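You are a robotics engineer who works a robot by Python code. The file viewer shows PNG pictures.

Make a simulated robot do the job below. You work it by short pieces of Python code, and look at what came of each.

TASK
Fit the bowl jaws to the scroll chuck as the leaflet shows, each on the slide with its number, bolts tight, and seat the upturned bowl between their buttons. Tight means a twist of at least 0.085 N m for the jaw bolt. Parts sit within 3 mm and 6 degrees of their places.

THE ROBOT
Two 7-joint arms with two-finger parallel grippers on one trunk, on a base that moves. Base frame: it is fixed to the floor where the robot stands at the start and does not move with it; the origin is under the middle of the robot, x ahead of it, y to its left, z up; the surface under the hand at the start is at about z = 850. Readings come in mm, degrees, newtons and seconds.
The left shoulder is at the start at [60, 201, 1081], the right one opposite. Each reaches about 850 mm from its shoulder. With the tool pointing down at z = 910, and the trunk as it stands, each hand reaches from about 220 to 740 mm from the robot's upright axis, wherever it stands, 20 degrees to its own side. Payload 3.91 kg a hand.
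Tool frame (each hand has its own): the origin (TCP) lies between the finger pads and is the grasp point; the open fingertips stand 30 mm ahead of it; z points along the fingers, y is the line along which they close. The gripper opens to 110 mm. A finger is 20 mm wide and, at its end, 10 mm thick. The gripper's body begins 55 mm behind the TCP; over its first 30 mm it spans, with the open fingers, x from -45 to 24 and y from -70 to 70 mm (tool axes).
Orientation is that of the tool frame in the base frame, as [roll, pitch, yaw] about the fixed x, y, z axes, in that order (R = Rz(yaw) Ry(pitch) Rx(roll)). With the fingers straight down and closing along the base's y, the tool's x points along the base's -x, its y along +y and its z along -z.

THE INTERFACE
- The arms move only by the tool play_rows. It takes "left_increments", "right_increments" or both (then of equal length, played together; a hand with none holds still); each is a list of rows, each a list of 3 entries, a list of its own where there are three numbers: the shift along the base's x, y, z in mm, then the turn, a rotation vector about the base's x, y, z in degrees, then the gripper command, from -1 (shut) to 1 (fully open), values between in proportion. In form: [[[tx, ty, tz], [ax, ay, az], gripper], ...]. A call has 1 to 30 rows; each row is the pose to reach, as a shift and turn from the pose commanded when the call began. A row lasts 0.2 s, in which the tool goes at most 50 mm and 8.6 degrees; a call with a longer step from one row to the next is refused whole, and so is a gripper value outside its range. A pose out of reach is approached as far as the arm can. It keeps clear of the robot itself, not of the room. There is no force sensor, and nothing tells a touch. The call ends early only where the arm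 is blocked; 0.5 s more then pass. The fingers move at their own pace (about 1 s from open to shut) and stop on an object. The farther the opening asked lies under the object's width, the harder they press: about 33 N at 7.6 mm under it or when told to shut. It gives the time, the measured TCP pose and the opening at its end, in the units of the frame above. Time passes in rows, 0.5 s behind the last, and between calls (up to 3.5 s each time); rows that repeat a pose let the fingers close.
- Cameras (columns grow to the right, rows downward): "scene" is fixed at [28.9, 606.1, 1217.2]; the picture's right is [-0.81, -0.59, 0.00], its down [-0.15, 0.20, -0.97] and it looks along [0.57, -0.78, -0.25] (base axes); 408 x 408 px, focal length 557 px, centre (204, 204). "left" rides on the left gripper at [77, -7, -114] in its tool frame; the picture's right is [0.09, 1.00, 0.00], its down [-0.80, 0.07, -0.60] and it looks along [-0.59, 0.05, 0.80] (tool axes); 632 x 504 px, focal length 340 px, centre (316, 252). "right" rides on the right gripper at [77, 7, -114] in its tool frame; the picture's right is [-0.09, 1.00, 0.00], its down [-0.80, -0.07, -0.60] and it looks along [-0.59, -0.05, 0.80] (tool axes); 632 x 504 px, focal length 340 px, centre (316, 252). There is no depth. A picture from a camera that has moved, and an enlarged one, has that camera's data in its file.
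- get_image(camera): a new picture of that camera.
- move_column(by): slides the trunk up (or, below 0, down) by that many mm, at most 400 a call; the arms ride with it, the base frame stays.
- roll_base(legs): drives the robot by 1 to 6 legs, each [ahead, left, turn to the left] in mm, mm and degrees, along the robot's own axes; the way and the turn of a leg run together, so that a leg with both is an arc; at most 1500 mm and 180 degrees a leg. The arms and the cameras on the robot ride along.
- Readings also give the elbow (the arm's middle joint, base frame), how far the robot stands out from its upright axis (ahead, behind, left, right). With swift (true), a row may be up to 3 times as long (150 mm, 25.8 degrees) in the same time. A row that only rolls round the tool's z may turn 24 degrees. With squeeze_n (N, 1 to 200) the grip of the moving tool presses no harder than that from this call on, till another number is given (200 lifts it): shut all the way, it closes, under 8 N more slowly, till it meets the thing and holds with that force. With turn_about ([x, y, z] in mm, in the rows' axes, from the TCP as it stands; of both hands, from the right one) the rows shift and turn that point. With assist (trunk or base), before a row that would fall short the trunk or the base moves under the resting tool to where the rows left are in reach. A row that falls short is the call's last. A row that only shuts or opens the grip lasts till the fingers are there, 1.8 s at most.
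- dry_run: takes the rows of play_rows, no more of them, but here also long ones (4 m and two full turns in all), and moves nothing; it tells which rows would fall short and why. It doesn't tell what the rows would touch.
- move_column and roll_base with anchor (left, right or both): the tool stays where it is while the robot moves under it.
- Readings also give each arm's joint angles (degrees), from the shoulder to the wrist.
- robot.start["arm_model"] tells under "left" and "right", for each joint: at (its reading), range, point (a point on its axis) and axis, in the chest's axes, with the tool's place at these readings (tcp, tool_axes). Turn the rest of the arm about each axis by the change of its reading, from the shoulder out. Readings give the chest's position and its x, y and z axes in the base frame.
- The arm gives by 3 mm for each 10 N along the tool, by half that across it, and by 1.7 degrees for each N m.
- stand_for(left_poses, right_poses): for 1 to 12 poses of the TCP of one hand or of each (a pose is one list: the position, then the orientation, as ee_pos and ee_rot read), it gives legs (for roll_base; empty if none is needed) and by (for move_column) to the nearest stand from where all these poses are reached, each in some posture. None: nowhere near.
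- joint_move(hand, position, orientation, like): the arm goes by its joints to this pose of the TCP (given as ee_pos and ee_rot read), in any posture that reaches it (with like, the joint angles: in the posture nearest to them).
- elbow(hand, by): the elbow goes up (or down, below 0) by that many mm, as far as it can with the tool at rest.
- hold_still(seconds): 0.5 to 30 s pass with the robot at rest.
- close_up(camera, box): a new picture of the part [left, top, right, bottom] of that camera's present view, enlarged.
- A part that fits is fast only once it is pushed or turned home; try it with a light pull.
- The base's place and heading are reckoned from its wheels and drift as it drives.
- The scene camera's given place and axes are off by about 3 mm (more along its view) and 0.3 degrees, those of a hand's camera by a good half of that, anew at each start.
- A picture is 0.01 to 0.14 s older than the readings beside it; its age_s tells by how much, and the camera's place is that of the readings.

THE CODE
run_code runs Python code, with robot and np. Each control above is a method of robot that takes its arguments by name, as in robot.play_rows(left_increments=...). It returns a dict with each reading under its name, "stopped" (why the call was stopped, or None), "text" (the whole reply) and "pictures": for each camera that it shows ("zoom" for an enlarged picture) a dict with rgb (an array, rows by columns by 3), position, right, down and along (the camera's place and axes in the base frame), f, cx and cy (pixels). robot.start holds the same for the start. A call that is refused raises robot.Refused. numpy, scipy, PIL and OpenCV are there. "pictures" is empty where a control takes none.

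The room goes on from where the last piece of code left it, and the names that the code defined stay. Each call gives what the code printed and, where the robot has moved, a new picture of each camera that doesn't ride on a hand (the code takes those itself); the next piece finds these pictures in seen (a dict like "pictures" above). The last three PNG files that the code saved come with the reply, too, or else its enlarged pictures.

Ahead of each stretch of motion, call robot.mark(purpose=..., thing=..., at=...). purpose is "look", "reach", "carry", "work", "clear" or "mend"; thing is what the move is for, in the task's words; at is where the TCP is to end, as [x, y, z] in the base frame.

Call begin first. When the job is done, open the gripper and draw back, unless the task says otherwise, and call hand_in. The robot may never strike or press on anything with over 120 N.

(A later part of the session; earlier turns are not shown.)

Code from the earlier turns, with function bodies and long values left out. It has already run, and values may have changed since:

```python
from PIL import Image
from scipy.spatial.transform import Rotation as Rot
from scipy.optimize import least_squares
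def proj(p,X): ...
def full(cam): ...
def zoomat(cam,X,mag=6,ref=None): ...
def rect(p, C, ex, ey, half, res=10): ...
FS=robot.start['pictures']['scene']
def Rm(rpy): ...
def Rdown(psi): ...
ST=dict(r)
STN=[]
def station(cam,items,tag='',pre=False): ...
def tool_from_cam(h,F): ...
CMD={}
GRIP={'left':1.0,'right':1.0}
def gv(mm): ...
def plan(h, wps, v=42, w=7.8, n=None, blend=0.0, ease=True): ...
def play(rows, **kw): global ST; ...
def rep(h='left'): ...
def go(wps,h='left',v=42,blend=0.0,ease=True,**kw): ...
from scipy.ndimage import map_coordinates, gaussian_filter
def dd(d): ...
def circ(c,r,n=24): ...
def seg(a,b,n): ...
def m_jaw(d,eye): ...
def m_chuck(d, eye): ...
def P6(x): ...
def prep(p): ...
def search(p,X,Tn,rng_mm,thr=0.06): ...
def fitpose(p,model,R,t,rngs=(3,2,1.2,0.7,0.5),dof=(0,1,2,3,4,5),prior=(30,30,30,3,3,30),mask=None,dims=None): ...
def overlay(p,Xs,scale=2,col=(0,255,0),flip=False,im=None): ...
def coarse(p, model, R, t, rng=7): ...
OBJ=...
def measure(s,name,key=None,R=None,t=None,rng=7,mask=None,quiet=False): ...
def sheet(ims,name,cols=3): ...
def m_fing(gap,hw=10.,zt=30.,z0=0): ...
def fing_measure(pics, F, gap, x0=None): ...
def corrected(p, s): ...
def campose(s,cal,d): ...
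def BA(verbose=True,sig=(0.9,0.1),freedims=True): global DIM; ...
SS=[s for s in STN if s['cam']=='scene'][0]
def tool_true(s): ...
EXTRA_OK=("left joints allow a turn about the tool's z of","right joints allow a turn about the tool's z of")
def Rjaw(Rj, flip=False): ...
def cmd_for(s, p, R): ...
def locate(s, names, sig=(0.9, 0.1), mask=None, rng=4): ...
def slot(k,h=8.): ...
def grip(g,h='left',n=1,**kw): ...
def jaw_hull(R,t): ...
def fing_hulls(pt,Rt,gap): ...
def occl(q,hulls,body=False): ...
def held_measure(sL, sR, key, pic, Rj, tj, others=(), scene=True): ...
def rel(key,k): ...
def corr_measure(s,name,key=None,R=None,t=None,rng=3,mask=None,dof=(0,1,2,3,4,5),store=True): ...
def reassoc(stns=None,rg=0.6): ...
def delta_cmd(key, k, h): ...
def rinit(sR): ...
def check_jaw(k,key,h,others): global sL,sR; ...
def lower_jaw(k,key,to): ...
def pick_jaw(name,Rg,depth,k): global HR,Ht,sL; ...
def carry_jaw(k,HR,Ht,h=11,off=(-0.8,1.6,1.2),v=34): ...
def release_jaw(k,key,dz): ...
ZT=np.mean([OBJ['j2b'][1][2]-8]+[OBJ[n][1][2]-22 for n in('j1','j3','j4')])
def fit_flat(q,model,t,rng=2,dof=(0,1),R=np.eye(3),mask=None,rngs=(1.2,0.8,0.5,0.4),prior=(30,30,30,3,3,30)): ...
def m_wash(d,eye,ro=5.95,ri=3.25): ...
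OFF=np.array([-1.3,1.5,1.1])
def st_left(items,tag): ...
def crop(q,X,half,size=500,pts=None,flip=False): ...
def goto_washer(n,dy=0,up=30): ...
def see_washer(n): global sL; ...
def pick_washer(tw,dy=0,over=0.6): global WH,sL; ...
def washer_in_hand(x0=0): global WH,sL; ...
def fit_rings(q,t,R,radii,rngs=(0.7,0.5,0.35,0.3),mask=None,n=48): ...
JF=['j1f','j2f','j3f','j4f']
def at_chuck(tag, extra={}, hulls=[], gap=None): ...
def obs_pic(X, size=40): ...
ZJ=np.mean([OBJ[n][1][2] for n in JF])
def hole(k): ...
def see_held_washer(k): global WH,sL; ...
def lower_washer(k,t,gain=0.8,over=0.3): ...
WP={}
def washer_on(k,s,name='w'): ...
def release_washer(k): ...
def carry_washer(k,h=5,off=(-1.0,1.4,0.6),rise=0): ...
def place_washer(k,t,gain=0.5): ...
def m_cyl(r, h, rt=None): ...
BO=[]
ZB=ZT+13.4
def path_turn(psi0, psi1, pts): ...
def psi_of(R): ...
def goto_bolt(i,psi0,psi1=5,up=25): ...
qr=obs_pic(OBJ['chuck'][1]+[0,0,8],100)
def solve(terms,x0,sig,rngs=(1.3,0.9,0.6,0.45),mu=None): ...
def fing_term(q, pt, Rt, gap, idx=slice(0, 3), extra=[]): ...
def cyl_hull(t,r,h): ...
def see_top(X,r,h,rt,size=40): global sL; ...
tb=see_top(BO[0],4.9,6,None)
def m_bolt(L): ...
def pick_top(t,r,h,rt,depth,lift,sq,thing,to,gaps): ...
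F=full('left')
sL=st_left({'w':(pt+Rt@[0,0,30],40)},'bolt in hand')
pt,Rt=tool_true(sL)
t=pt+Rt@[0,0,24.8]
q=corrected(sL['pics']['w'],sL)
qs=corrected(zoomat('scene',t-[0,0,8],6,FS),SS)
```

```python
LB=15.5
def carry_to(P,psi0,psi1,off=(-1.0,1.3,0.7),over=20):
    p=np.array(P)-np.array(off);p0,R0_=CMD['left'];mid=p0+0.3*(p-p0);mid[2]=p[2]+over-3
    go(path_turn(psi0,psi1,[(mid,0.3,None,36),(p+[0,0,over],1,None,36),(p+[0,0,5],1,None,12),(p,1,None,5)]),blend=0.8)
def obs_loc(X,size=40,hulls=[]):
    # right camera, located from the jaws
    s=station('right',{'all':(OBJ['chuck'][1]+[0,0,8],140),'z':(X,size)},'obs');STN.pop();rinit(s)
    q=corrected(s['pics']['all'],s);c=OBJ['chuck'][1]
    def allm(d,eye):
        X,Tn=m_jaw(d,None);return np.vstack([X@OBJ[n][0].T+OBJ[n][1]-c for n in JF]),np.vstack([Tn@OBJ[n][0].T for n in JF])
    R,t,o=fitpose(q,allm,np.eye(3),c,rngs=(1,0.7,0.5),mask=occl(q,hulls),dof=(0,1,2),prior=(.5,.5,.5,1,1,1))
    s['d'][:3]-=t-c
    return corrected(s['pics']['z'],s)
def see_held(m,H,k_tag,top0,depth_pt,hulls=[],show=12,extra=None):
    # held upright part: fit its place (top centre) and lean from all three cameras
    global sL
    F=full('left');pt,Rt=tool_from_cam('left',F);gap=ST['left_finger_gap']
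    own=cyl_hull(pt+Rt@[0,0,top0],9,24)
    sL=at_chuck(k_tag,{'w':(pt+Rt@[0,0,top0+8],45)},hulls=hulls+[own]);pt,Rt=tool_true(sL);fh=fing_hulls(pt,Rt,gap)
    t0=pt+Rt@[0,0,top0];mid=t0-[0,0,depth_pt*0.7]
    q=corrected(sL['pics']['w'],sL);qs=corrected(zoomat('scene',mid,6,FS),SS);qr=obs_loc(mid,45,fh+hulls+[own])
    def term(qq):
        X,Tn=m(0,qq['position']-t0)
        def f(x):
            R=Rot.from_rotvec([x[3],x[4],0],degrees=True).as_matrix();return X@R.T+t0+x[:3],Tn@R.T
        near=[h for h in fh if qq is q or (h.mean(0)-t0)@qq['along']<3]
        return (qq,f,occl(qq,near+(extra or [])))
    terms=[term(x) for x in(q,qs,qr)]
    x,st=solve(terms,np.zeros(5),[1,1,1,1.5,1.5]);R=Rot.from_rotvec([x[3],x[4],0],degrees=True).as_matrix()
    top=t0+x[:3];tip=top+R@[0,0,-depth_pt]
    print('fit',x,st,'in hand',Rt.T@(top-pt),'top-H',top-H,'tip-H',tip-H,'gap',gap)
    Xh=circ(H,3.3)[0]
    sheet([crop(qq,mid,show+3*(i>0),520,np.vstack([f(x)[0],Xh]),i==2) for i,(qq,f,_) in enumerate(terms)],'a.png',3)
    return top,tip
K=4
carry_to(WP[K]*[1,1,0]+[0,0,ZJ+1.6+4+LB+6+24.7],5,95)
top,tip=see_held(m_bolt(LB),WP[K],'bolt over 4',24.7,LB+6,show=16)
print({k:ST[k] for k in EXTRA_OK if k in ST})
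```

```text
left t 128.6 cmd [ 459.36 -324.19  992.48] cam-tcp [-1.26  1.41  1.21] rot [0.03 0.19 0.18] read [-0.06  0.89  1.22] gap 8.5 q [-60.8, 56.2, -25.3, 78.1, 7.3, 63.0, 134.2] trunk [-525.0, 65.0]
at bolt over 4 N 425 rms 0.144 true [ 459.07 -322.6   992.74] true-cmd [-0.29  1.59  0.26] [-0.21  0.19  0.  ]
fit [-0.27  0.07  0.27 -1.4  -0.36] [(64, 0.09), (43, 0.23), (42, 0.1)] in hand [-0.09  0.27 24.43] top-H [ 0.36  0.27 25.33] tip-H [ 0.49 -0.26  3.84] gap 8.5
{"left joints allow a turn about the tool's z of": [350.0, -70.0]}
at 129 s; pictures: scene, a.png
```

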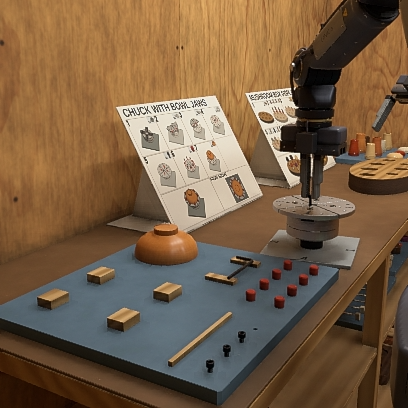

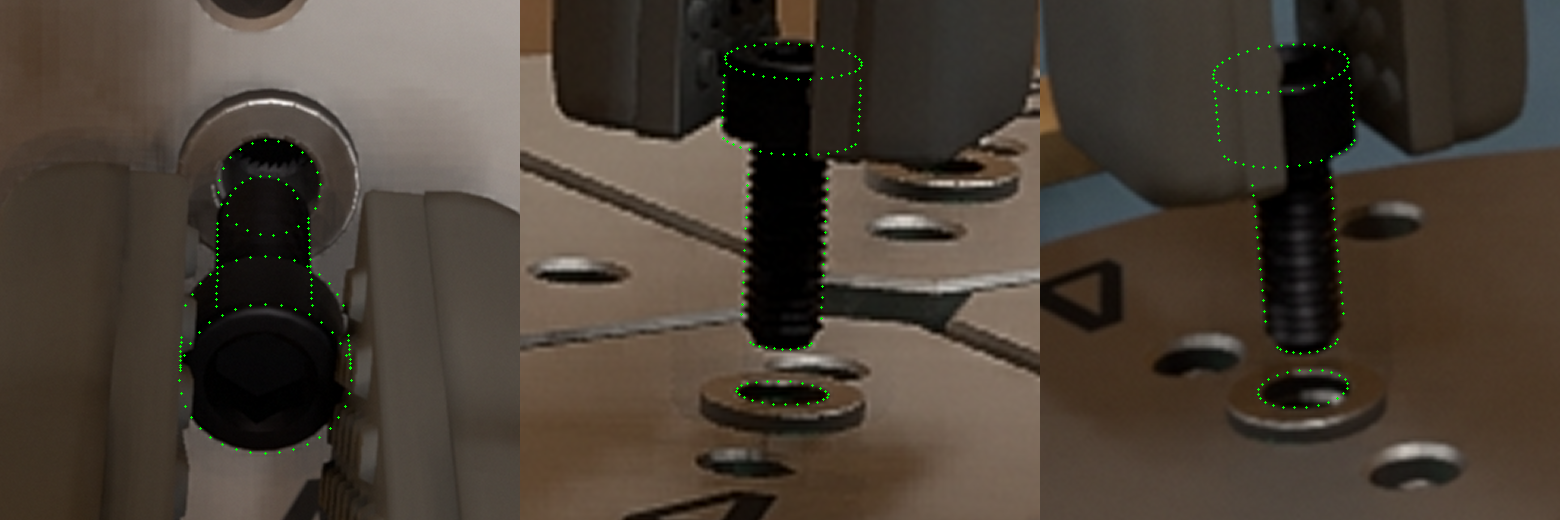

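```python
def insert(top,tip,H,dz,gain=0.6,v=2.5):
    e=(0.7*tip+0.3*top)-H;p0,R0_=CMD['left'];p1=p0-gain*np.r_[e[:2],0]
    go([(p1-[0,0,1.5],R0_,None,2),(p1-[0,0,dz],R0_,None,v)])
def bolt_masks(k): 
    return [np.vstack([circ(hole(k)+[0,0,1.6],3.4)[0],circ(hole(k)-[0,0,25],3.4)[0]])]
def m_head(d,eye): return m_cyl(4.9,6)(d,eye)
def m_part(L):
    def m(d,eye):
        X,Tn=m_cyl(4.9,6)(0,eye);e=np.r_[eye[:2],0]/np.hypot(*eye[:2]);n=np.array([-e[1],e[0],0]);X=[X];Tn=[Tn]
        if L>2.5:
            for s in(1,-1):
                c=seg(s*2.85*n+[0,0,-7.5],s*2.85*n+[0,0,-6-L],10);X.append(c[0]);Tn.append(c[1])
        return np.vstack(X),np.vstack(Tn)
    return m
H=0.5*(WP[K]+hole(K)+[0,0,1.6])
insert(top,tip,H,3.84+8.5)
top,tip=see_held(m_part(6.5),hole(K)+[0,0,1.6],'bolt in 4',24.5,12,show=14)
```

```text
left t 130.1 cmd [ 459.01 -324.16  980.14] cam-tcp [-1.58  1.41  1.48] rot [-0.02  0.19  0.08] read [-0.31  0.56  2.46] gap 8.5 q [-60.5, 57.1, -25.1, 79.0, 7.5, 61.2, 134.0] trunk [-525.0, 65.0]
at bolt in 4 N 422 rms 0.147 true [ 458.66 -322.2   981.15] true-cmd [-0.34  1.96  1.01] [-0.15  0.2  -0.02]
fit [-0.31  0.03  0.13 -2.63  0.14] [(44, 0.11), (20, 0.15), (17, 0.05)] in hand [-0.06  0.31 24.37] top-H [ 0.17  0.76 13.8 ] tip-H [0.14 0.21 1.81] gap 8.5
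at 130 s; pictures: scene, a.png
```

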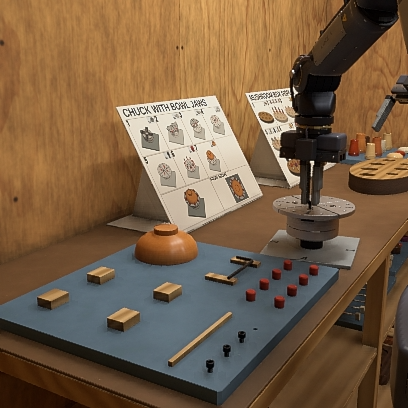

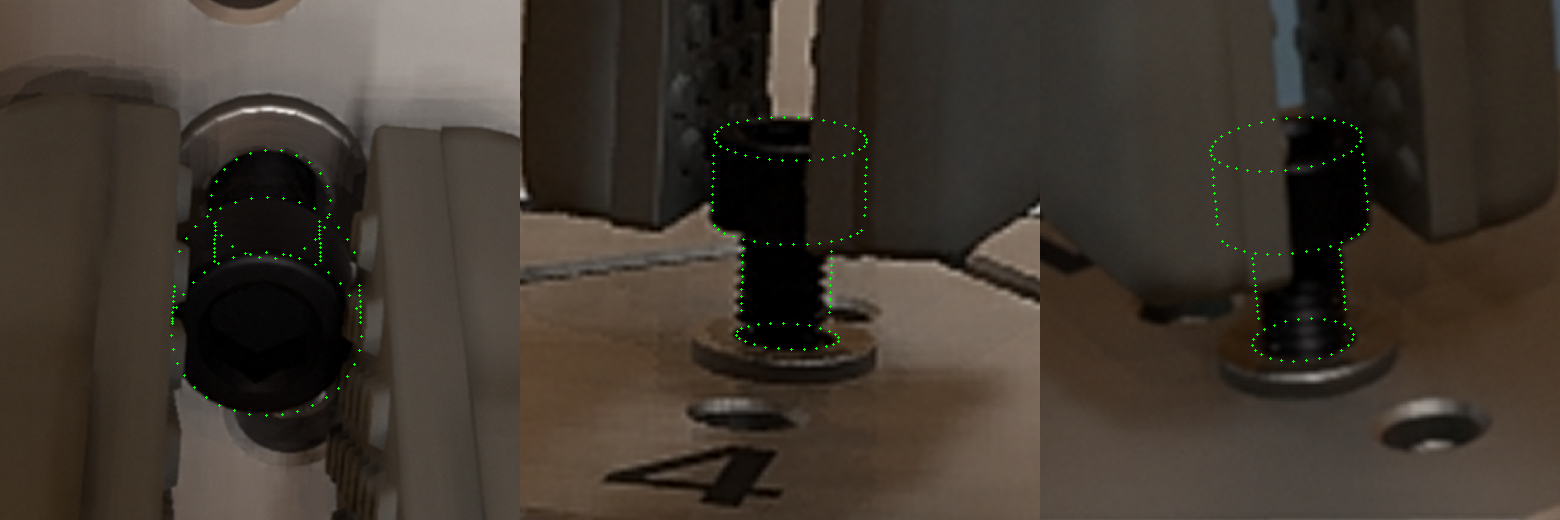

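```python
p0,R0_=CMD['left']
go([(p0+[-0.1,-0.4,-3.9],R0_,None,2)])
top,tip=see_held(m_part(4),hole(K)+[0,0,1.6],'bolt on thread',24.4,10,show=14)
def roll_rows(total,g,step=23.5,dz=0):
    n=int(np.ceil(abs(total)/step))+1;s=np.r_[0.5,np.ones(n-2),0.5];s=np.cumsum(s)/s.sum()
    return [[[0,0,float(dz*a)],[0,0,float(total*a)],float(g)] for a in s]
print(robot.dry_run(left_increments=roll_rows(-300,-1))['text'])
print(robot.dry_run(left_increments=roll_rows(-330,-1))['text'])
```

```text
left t 131.0 cmd [ 458.91 -324.56  976.24] cam-tcp [-2.25 -0.12  2.9 ] rot [ 0.01  0.13 -0.  ] read [-1.41  2.46  2.56] gap 8.5 q [-60.5, 57.3, -25.1, 79.3, 7.6, 60.7, 134.0] trunk [-525.0, 65.0]
at bolt on thread N 415 rms 0.143 true [ 458.04 -322.44  977.98] true-cmd [-0.87  2.13  1.74] [-0.18  0.13 -0.02]
fit [ 0.   -0.84 -0.07 -0.71 -0.13] [(47, 0.22), (15, 0.04), (17, 0.03)] in hand [ 0.83  0.07 24.48] top-H [-0.12 -0.35 10.52] tip-H [-0.09 -0.48  0.53] gap 8.5
every row is in reach
every row is in reach
at 131 s; pictures: scene, a.png
```

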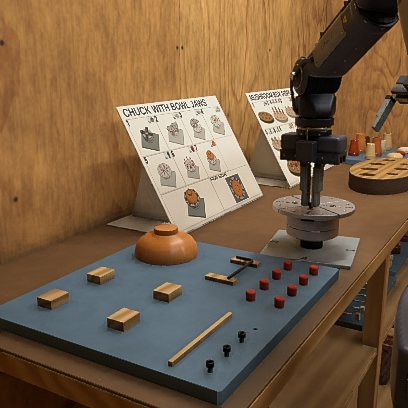

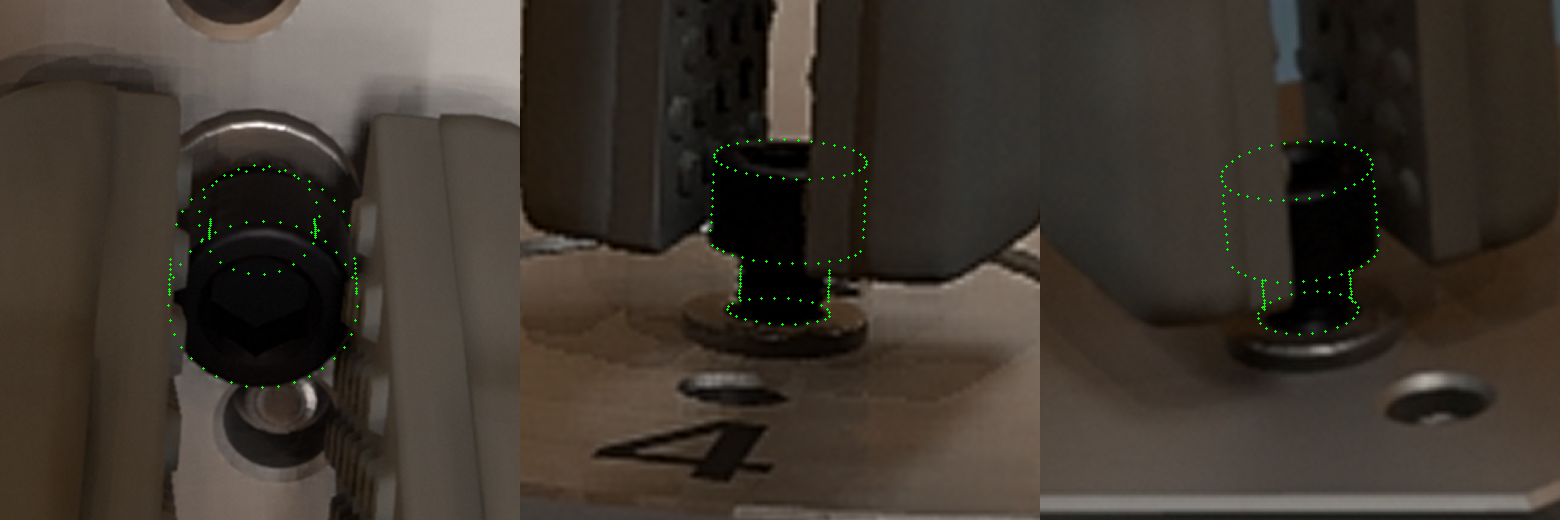

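```python
def m_part(L):
    def m(d,eye):
        e=np.r_[eye[:2],0]/np.hypot(*eye[:2]);n=np.array([-e[1],e[0],0]);steep=eye[2]>np.hypot(*eye[:2])
        a=circ((0,0,-0.55),4.85,36) if steep else circ((0,0,-0.05),4.45,36);k=a[0]@e<-0.8;X=[a[0][k]];Tn=[a[1][k]]
        b=circ((0,0,-6),4.85,36);k=b[0]@e>1;X.append(b[0][k]);Tn.append(b[1][k])
        for s in(1,-1):
            c=seg(s*4.87*n+[0,0,-1.2],s*4.87*n+[0,0,-5.7],6);X.append(c[0]);Tn.append(c[1])
            if L>2.5 and not steep:
                c=seg(s*2.85*n+[0,0,-7.5],s*2.85*n+[0,0,-6-L],8);X.append(c[0]);Tn.append(c[1])
        return np.vstack(X),np.vstack(Tn)
    return m
PS={'psi':95.}
def raw(rows,**kw):
    global ST
    r=robot.play_rows(left_increments=rows,**kw);ST=dict(r);p0,R0_=CMD['left']
    CMD['left']=[p0+np.array(rows[-1][0]),Rot.from_rotvec(rows[-1][1],degrees=True).as_matrix()@R0_];GRIP['left']=rows[-1][2];PS['psi']+=rows[-1][1][2]
    extra=[k for k in r if k not in robot.start]
    if r['stopped'] or extra: print('!!',r['text']);raise RuntimeError('stopped')
    print('t',r['time'],'psi',round(PS['psi']),'gap',r['left_finger_gap'],'read-cmd',np.array(r['left_ee_pos'])-CMD['left'][0],'rot',Rot.from_matrix(Rm(r['left_ee_rot'])@CMD['left'][1].T).as_rotvec(degrees=True),'q',r['left_joint angles'],r.get(EXTRA_OK[0]))
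robot.mark(purpose='work',thing='jaw bolt',at=(hole(K)+[0,0,32]).tolist())
p0,R0_=CMD['left']
raw([[[0,-0.2,-0.6],[0,0,0],-1]]+[[[0,-0.2,-0.6],r[1],-1] for r in roll_rows(-300,-1)])
top,tip=see_held(m_part(3),hole(K)+[0,0,1.6],'stroke 1',24.4,9,show=14)
```

```text
t 134.4 psi -205 gap 8.5 read-cmd [-0.91  1.56  2.26] rot [0.04 0.09 0.1 ] q [-23.1, 61.4, 38.6, 79.3, -48.9, 73.5, -129.9] [50.0, -360.0]
at stroke 1 N 520 rms 0.131 true [ 457.48 -323.1   976.99] true-cmd [-1.43  1.66  1.35] [0.19 0.   0.46]
fit [ 0.58 -0.25  0.01 -0.03 -0.05] [(17, 0.03), (0, None), (0, None)] in hand [ 0.63 -0.01 24.39] top-H [-0.05 -0.28  9.61] tip-H [-0.04 -0.28  0.61] gap 8.5
at 134 s; pictures: scene, a.png
```

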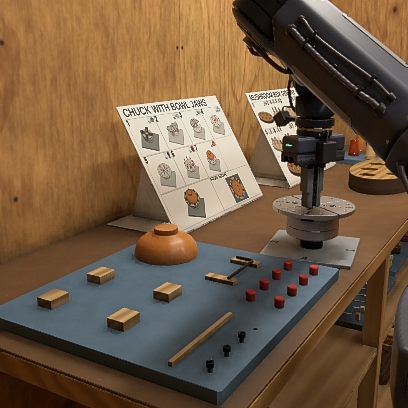

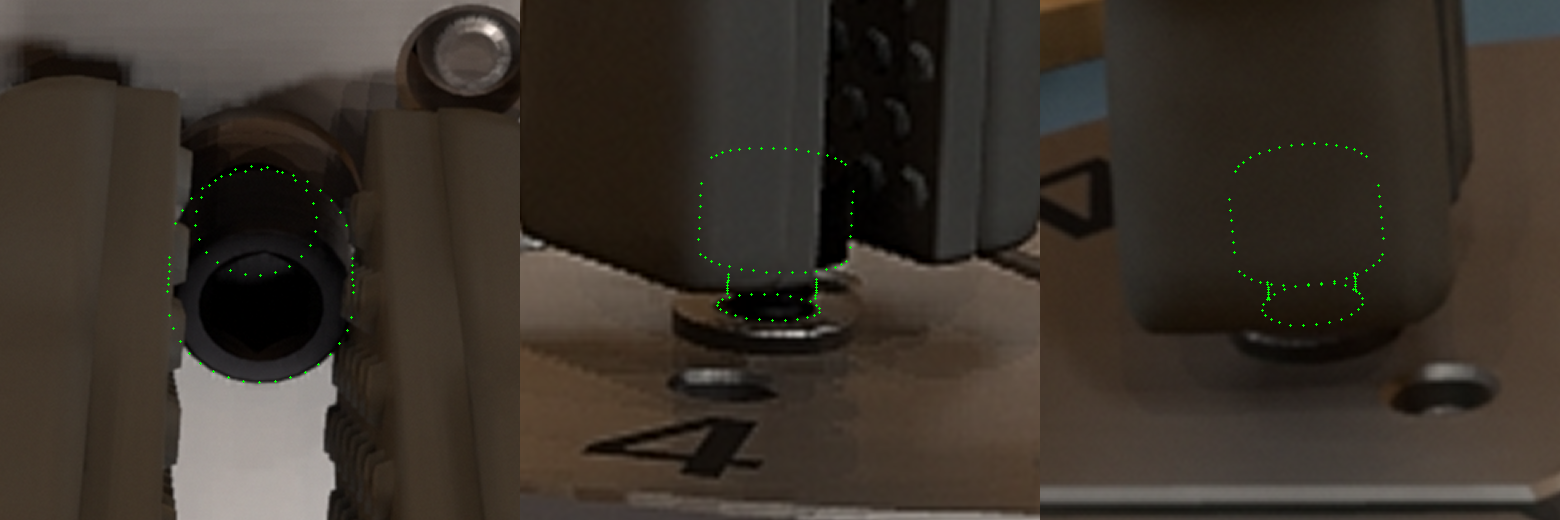

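```python
def hex_angle(q,top):
    # direction of the socket's corners (mod 60) and sharpness, from the top face
    im=rect(q,top,[1,0,0],[0,1,0],5,20).astype(float).mean(-1);im=gaussian_filter(np.sqrt(im+2),1.2);best=[]
    gy,gx=np.gradient(im)
    for a in np.arange(0,60,1.):
        sc=[]
        for dx in(-.3,-.15,0,.15,.3):
            for dy in(-.3,-.15,0,.15,.3):
                nn=np.radians(a+30+60*np.arange(6))[:,None];s=np.linspace(-1.2,1.2,9)[None]
                x=dx+2.55*np.cos(nn)-s*np.sin(nn);y=dy+2.55*np.sin(nn)+s*np.cos(nn);c=[(5-y)*20-.5,(x+5)*20-.5]
                sc.append(np.abs(map_coordinates(gx,c,order=1)*np.cos(nn)-map_coordinates(gy,c,order=1)*np.sin(nn)).mean())
        best.append(max(sc))
    return int(np.argmax(best)),round(max(best)/np.mean(best),2)
def bright(im,g=0.55): return Image.fromarray((255*(np.asarray(im)/255.)**g).astype('uint8'))
def see_bolt(k,z0,name='a.png'):
    # bolt in its hole: height of its head from the side views, hand located from the jaws
    global sL
    H=hole(k)+[0,0,1.6];t0=H+[0,0,z0];gap=ST['left_finger_gap']
    hs=[cyl_hull(hole(j)+[0,0,14],7,14) for j in(1,2,3,4)]
    sL=at_chuck('bolt %d'%k,{'w':(t0,40)},hulls=hs);pt,Rt=tool_true(sL);fh=fing_hulls(pt,Rt,gap+1)
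    q=corrected(sL['pics']['w'],sL);qs=corrected(zoomat('scene',t0,6,FS),SS);qr=obs_loc(t0,45,fh+hs);m=m_part(z0-6.3)
    def term(qq):
        X,Tn=m(0,qq['position']-t0);near=[h for h in fh if qq is q or (h.mean(0)-t0)@qq['along']<2]
        return (qq,lambda x:(X+t0+x,Tn),occl(qq,near))
    terms=[term(x) for x in(q,qs,qr)];x,st=solve(terms,np.zeros(3),[.25,.25,1.5]);top=t0+x
    ha=hex_angle(q,top)
    print('bolt',k,'top over washer',round(top[2]-H[2],2),'xy',x[:2],st,'hex',ha,'tool-bolt',pt-top,'tips over washer',round(pt[2]-30-H[2],2),'psi',PS['psi'])
    ims=[bright(crop(qq,top-[0,0,4],13,400,f(x)[0],i==2)) for i,(qq,f,_) in enumerate(terms)]
    ims.append(bright(Image.fromarray(rect(q,top,[1,0,0],[0,1,0],5,40)),0.4));sheet(ims,name,4)
    return top,pt
def wind_back(to=116,dz=0):
    g=gv(16)
    raw([[[0,0,0],[0,0,0],g]]+roll_rows(to-PS['psi'],g))
wind_back()
top,pt=see_bolt(K,9.6)
```

```text
t 138.6 psi 116 gap 16.5 read-cmd [-0.41  1.16  1.76] rot [0.09 0.04 0.1 ] q [-63.7, 59.0, -30.8, 79.2, 13.2, 61.3, 151.4] [360.0, -50.0]
at bolt 4 N 422 rms 0.143 true [ 458.07 -323.25  976.64] true-cmd [-0.84  1.52  1.  ] [0.14 0.02 0.06]
bolt 4 top over washer 9.57 xy [-0.08 -0.16] [(43, 0.04), (60, 0.15), (25, 0.05)] hex (37, np.float64(1.46)) tool-bolt [ 0.06 -0.09 24.08] tips over washer 3.66 psi 116.0
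at 139 s; pictures: scene, a.png
```

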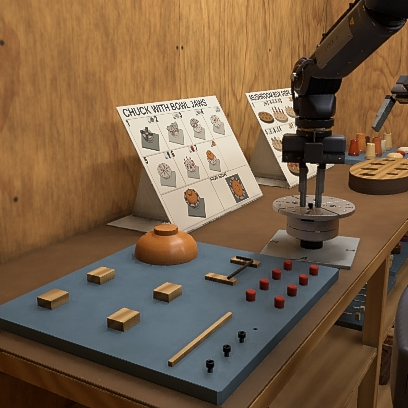

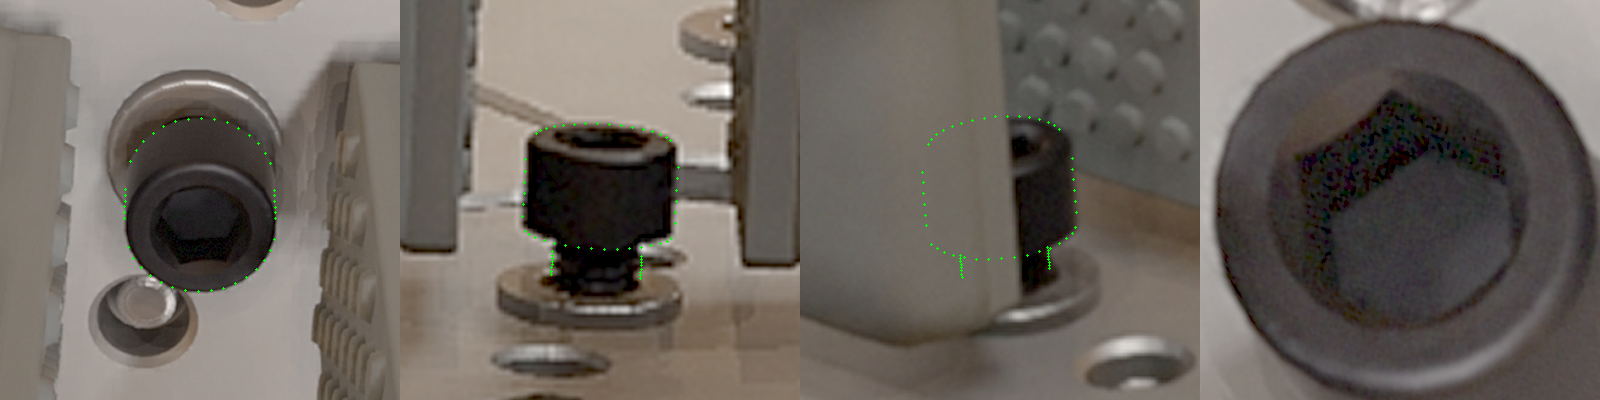

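```python
def stroke(total=-360,dz=-1.0,sq=22,pre=(0,0,0)):
    pre=np.array(pre,float);rows=[[pre.tolist(),[0,0,0],GRIP['left']]] if np.abs(pre).max()>0 else []
    rows+=[[pre.tolist(),[0,0,0],-1]]
    rr=roll_rows(total,-1,dz=dz)
    rows+=[[(pre+r[0]).tolist(),r[1],-1] for r in rr]
    raw(rows,squeeze_n=sq)
def wind_back(to=116,dz=0):
    g=gv(16)
    raw([[[0,0,0],[0,0,0],g]]+roll_rows(to-PS['psi'],g,dz=dz))
stroke()
wind_back(dz=0.7)
top,pt=see_bolt(K,8.6,'a.png')
if 8.2<top[2]-ZJ-1.6<9.0:
    stroke();wind_back();top,pt=see_bolt(K,7.6,'b.png')
```

```text
t 143.1 psi -244 gap 8.6 read-cmd [-1.61  1.96  1.16] rot [-0.09 -0.04 -0.2 ] q [-19.1, 64.5, 46.1, 79.5, -55.2, 76.9, -166.2] [10.0, -360.0]
t 147.8 psi 116 gap 15.9 read-cmd [-1.51  0.56  0.96] rot [-0.27  0.09  0.2 ] q [-63.3, 58.7, -30.1, 79.5, 12.9, 60.7, 151.8] [360.0, -50.0]
at bolt 4 N 428 rms 0.143 true [ 457.82 -323.58  976.27] true-cmd [-1.08  1.18  0.93] [-0.25  0.03  0.22]
bolt 4 top over washer 8.59 xy [-0.09 -0.17] [(42, 0.04), (44, 0.13), (17, 0.05)] hex (45, np.float64(1.59)) tool-bolt [-0.19 -0.41 24.7 ] tips over washer 3.29 psi 116.0
t 152.2 psi -244 gap 8.6 read-cmd [-0.81  1.96  0.96] rot [ 0.18  0.09 -0.3 ] q [-19.1, 64.8, 46.5, 79.2, -55.6, 77.6, -166.1] [10.0, -360.0]
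t 156.7 psi 116 gap 15.6 read-cmd [-0.61  1.76  1.36] rot [-0.13  0.27  0.1 ] q [-62.8, 58.7, -29.4, 79.3, 12.2, 60.8, 152.1] [360.0, -50.0]
at bolt 4 N 422 rms 0.142 true [ 458.04 -323.54  975.47] true-cmd [-0.87  1.22  1.13] [-0.16  0.21  0.22]
bolt 4 top over washer 7.63 xy [-0.08 -0.21] [(42, 0.06), (39, 0.12), (17, 0.06)] hex (51, np.float64(1.4)) tool-bolt [ 0.02 -0.33 24.85] tips over washer 2.49 psi 116.0
at 157 s; pictures: scene, a.png, b.png
```

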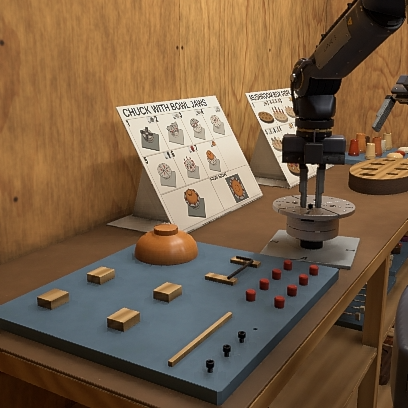

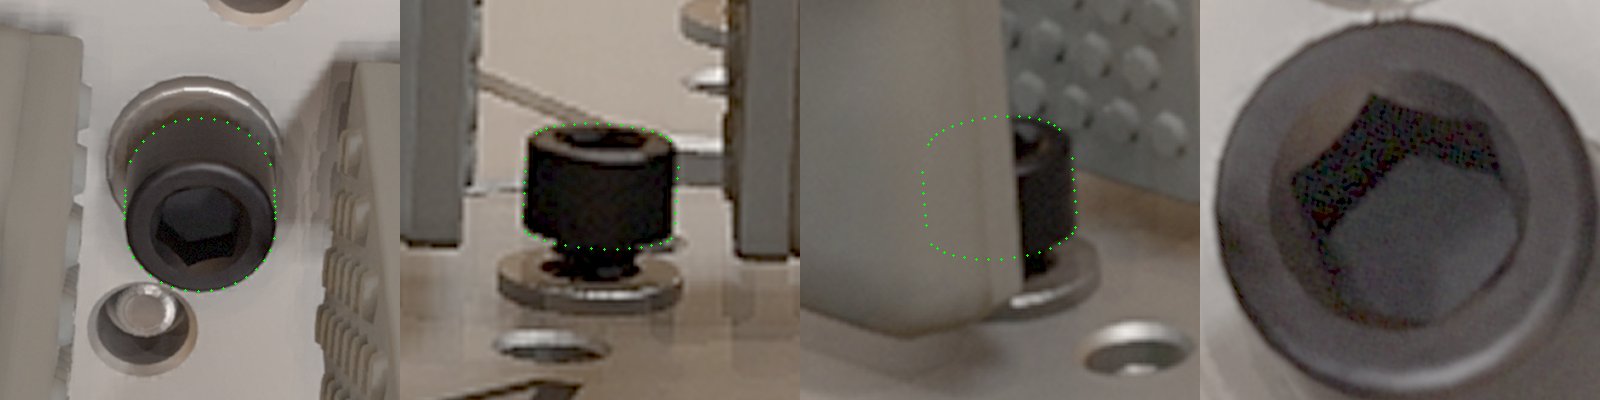

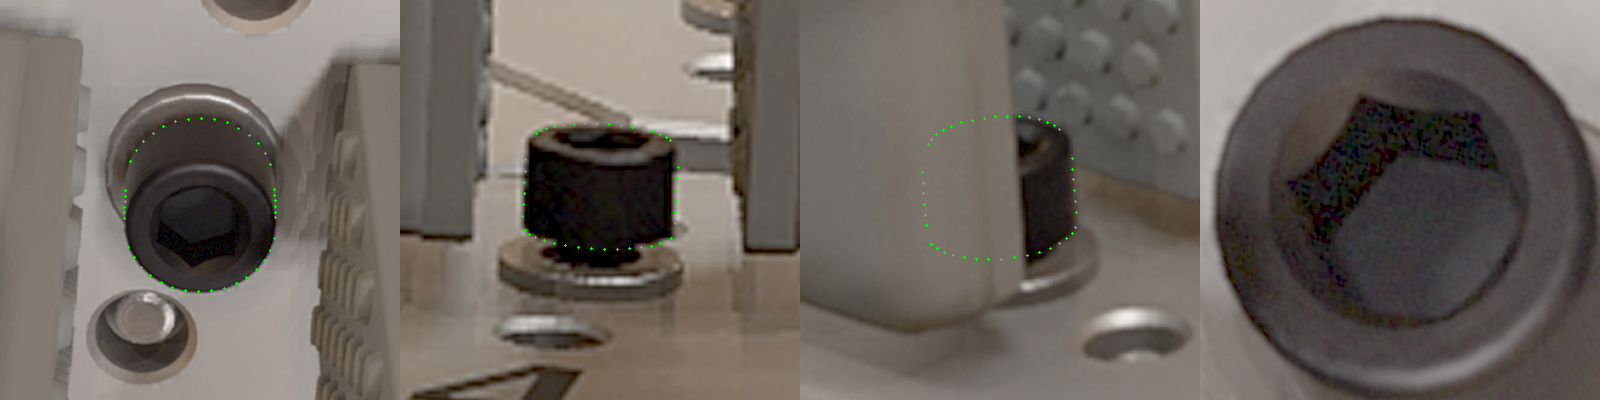

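```python
stroke();wind_back();top,pt=see_bolt(K,6.65,'a.png')
stroke(total=-200,dz=-0.5,sq=200)
top,pt=see_bolt(K,6.1,'b.png')
```

```text
t 161.4 psi -244 gap 8.4 read-cmd [0.19 0.46 2.66] rot [-0.   -0.22 -0.1 ] q [-19.1, 64.7, 46.3, 79.6, -55.8, 77.0, -165.6] [10.0, -360.0]
t 166.0 psi 116 gap 16.6 read-cmd [-0.11  0.96  2.46] rot [-0.04  0.31  0.2 ] q [-63.1, 58.8, -29.8, 79.3, 12.6, 60.9, 151.8] [360.0, -50.0]
at bolt 4 N 419 rms 0.143 true [ 457.75 -323.11  974.23] true-cmd [-1.15  1.65  0.89] [0.01 0.24 0.07]
bolt 4 top over washer 6.62 xy [-0.06 -0.14] [(40, 0.05), (37, 0.11), (19, 0.05)] hex (56, np.float64(1.46)) tool-bolt [-0.29  0.02 24.63] tips over washer 1.25 psi 116.0
t 169.1 psi -84 gap 8.2 read-cmd [-0.01  0.96  2.76] rot [ 0.3   0.03 -0.2 ] q [-35.1, 56.4, 17.1, 79.3, -31.1, 65.2, -19.4] [170.0, -250.0]
at bolt 4 N 305 rms 0.138 true [ 458.01 -323.36  974.08] true-cmd [-0.9   1.4   1.24] [ 0.16  0.02 -0.11]
bolt 4 top over washer 5.86 xy [-0.03 -0.24] [(20, 0.11), (21, 0.06), (7, 0.13)] hex (34, np.float64(1.26)) tool-bolt [-0.07 -0.13 25.24] tips over washer 1.1 psi -84.0
at 169 s; pictures: scene, a.png, b.png
```

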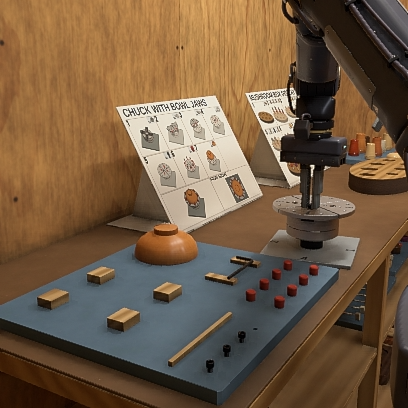

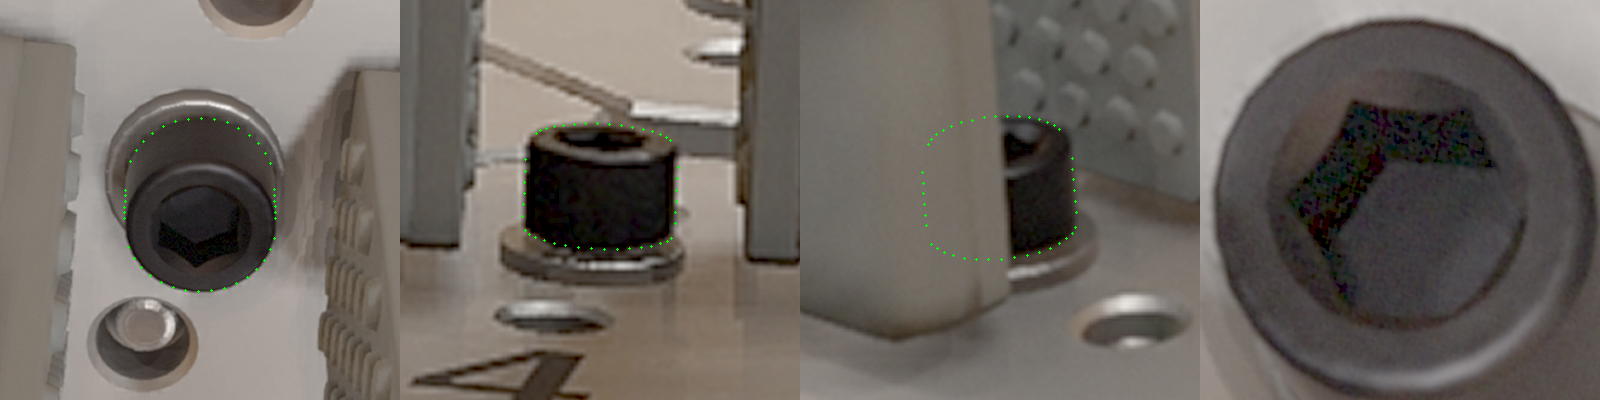

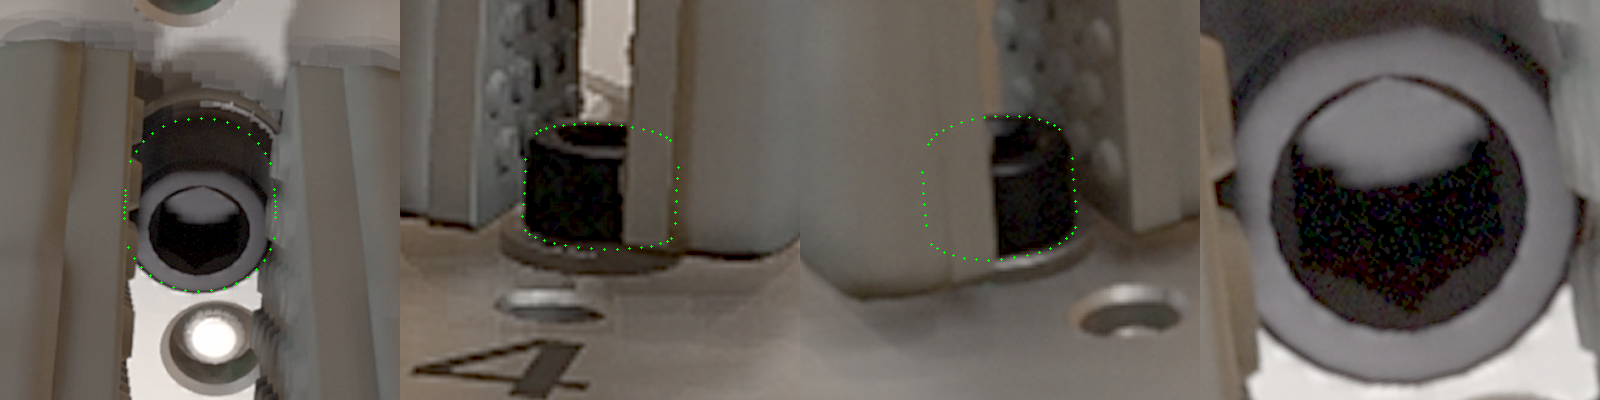

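```python
def turn(a):
    n=max(1,int(np.ceil(abs(a)/14)));raw([[[0,0,0],[0,0,a*(i+1)/n],-1] for i in range(n)])
turn(-45);top,pt=see_bolt(K,6.0,'a.png')
turn(-45);top,pt=see_bolt(K,6.0,'b.png')
```

```text
t 170.2 psi -129 gap 8.2 read-cmd [-0.81  0.76  2.16] rot [ 0.09 -0.2  -0.2 ] q [-29.8, 58.0, 26.0, 79.5, -38.8, 67.7, -59.7] [120.0, -290.0]
at bolt 4 N 353 rms 0.157 true [ 457.78 -323.44  973.8 ] true-cmd [-1.12  1.32  0.96] [ 0.22 -0.19  0.05]
bolt 4 top over washer 5.94 xy [-0.11 -0.08] [(22, 0.11), (0, None), (7, 0.04)] hex (55, np.float64(1.4)) tool-bolt [-0.21 -0.36 24.88] tips over washer 0.82 psi -129.0
t 171.4 psi -174 gap 8.2 read-cmd [-0.61  0.66  2.06] rot [0.19 0.12 0.1 ] q [-24.7, 60.6, 35.2, 79.3, -46.3, 71.7, -100.3] [80.0, -340.0]
at bolt 4 N 490 rms 0.135 true [ 457.92 -323.31  973.86] true-cmd [-0.99  1.45  1.02] [0.27 0.03 0.21]
bolt 4 top over washer 6.08 xy [ 0.03 -0.12] [(21, 0.06), (0, None), (0, None)] hex (8, np.float64(1.41)) tool-bolt [-0.21 -0.19 24.8 ] tips over washer 0.88 psi -174.0
at 171 s; pictures: scene, a.png, b.png
```

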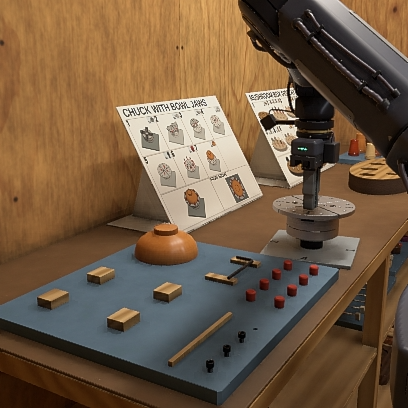

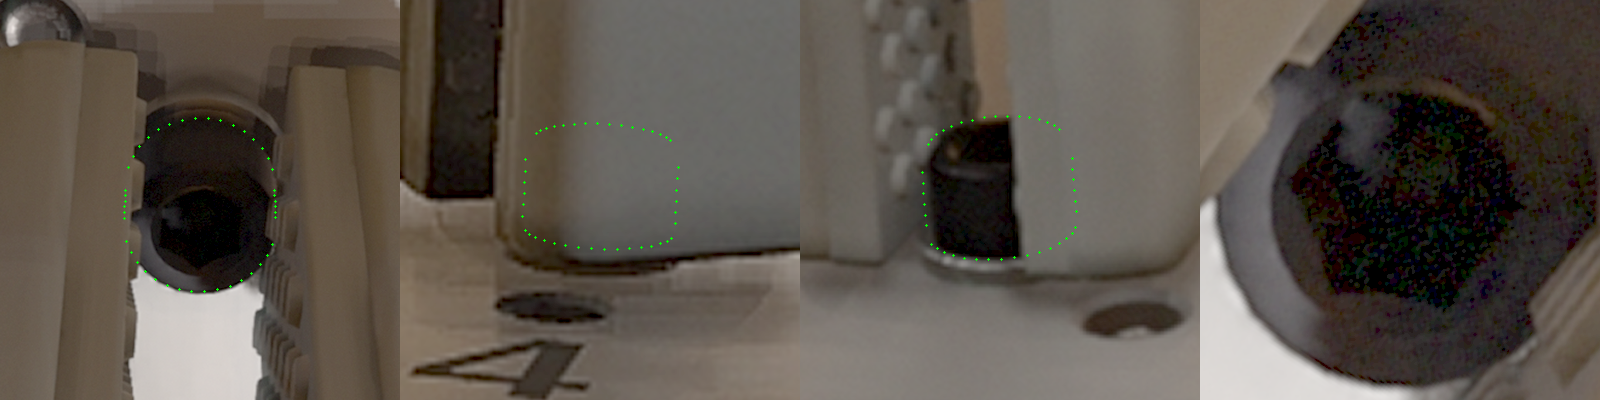

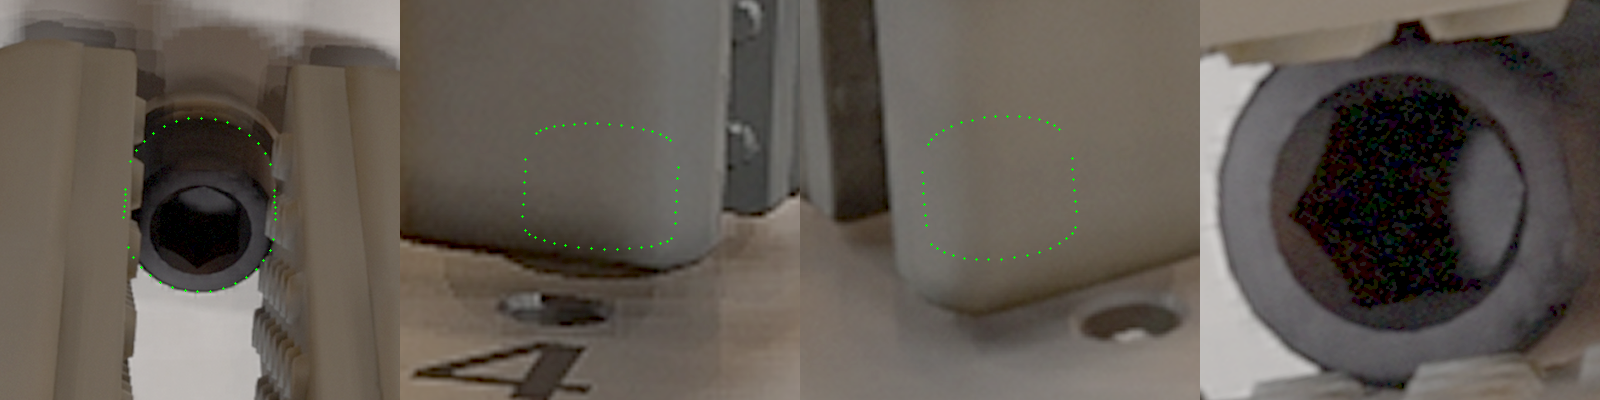

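```python
turn(-35);top,pt=see_bolt(K,6.0,'a.png')
turn(-35);top,pt=see_bolt(K,6.0,'b.png')
```

```text
t 172.4 psi -209 gap 8.2 read-cmd [-0.71  0.56  1.96] rot [ 0.18 -0.1   0.1 ] q [-21.9, 62.6, 40.7, 79.3, -51.1, 74.3, -132.8] [40.0, -360.0]
at bolt 4 N 492 rms 0.129 true [ 457.89 -323.32  973.69] true-cmd [-1.02  1.44  0.85] [ 0.32 -0.05  0.17]
bolt 4 top over washer 5.87 xy [-0.01 -0.25] [(21, 0.03), (3, 0.07), (0, None)] hex (34, np.float64(1.32)) tool-bolt [-0.2  -0.07 24.84] tips over washer 0.71 psi -209.0
t 173.4 psi -244 gap 8.2 read-cmd [-0.71  0.46  1.86] rot [ 0.31  0.04 -0.1 ] q [-18.9, 65.2, 46.8, 79.3, -56.2, 77.6, -165.6] [10.0, -360.0]
at bolt 4 N 429 rms 0.144 true [ 457.99 -323.24  973.64] true-cmd [-0.91  1.52  0.8 ] [ 0.24 -0.14 -0.17]
bolt 4 top over washer 5.57 xy [-0.11 -0.13] [(21, 0.02), (20, 0.1), (7, 0.07)] hex (58, np.float64(1.48)) tool-bolt [ 0.01 -0.11 25.09] tips over washer 0.66 psi -244.0
at 173 s; pictures: scene, a.png, b.png
```

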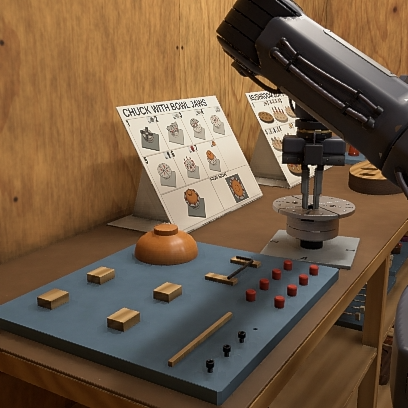

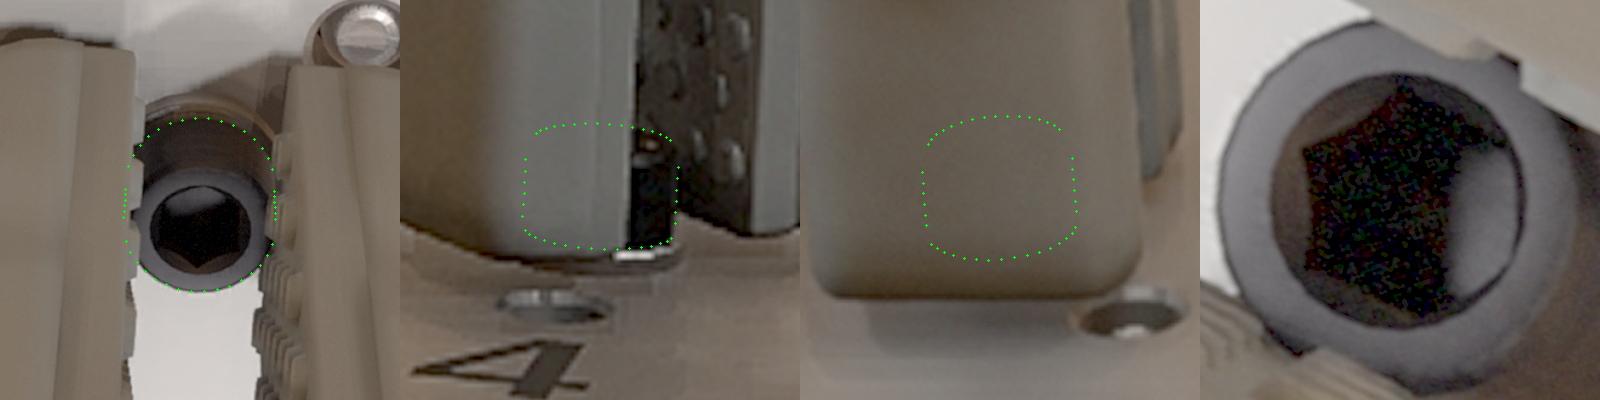

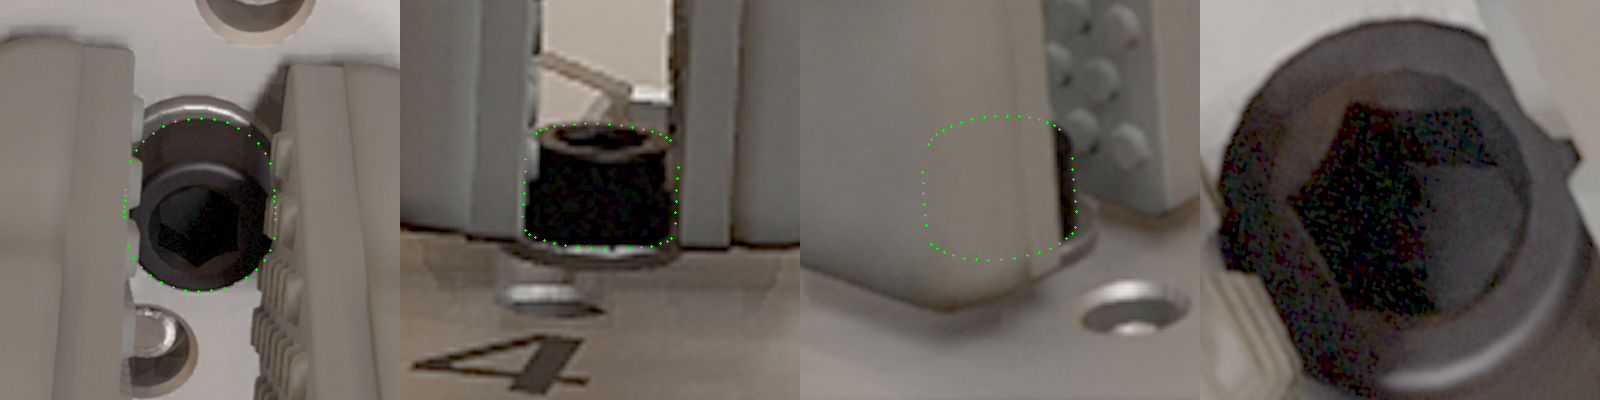

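```python
wind_back(dz=0.3);top,pt=see_bolt(K,5.6,'a.png')
qs=corrected(zoomat('scene',top,6,FS),SS);qr=obs_loc(top,30)
H=hole(K);pts=np.vstack([circ(H+[0,0,1.6],6)[0],circ(H,6)[0]])
sheet([bright(crop(qs,top-[0,0,4],10,750,pts)),bright(crop(qr,top-[0,0,4],10,750,pts,True))],'b.png',2)
```

```text
t 177.9 psi 116 gap 16.2 read-cmd [-0.51  0.56  1.86] rot [0.   0.22 0.2 ] q [-62.7, 58.7, -29.1, 79.3, 11.8, 60.7, 152.4] [360.0, -50.0]
at bolt 4 N 432 rms 0.148 true [ 458.19 -323.34  973.72] true-cmd [-0.72  1.42  0.58] [-0.02  0.13  0.21]
bolt 4 top over washer 5.65 xy [-0.09 -0.11] [(39, 0.04), (44, 0.1), (17, 0.05)] hex (58, np.float64(1.62)) tool-bolt [ 0.18 -0.23 25.09] tips over washer 0.74 psi 116.0
at 178 s; pictures: scene, a.png, b.png
```

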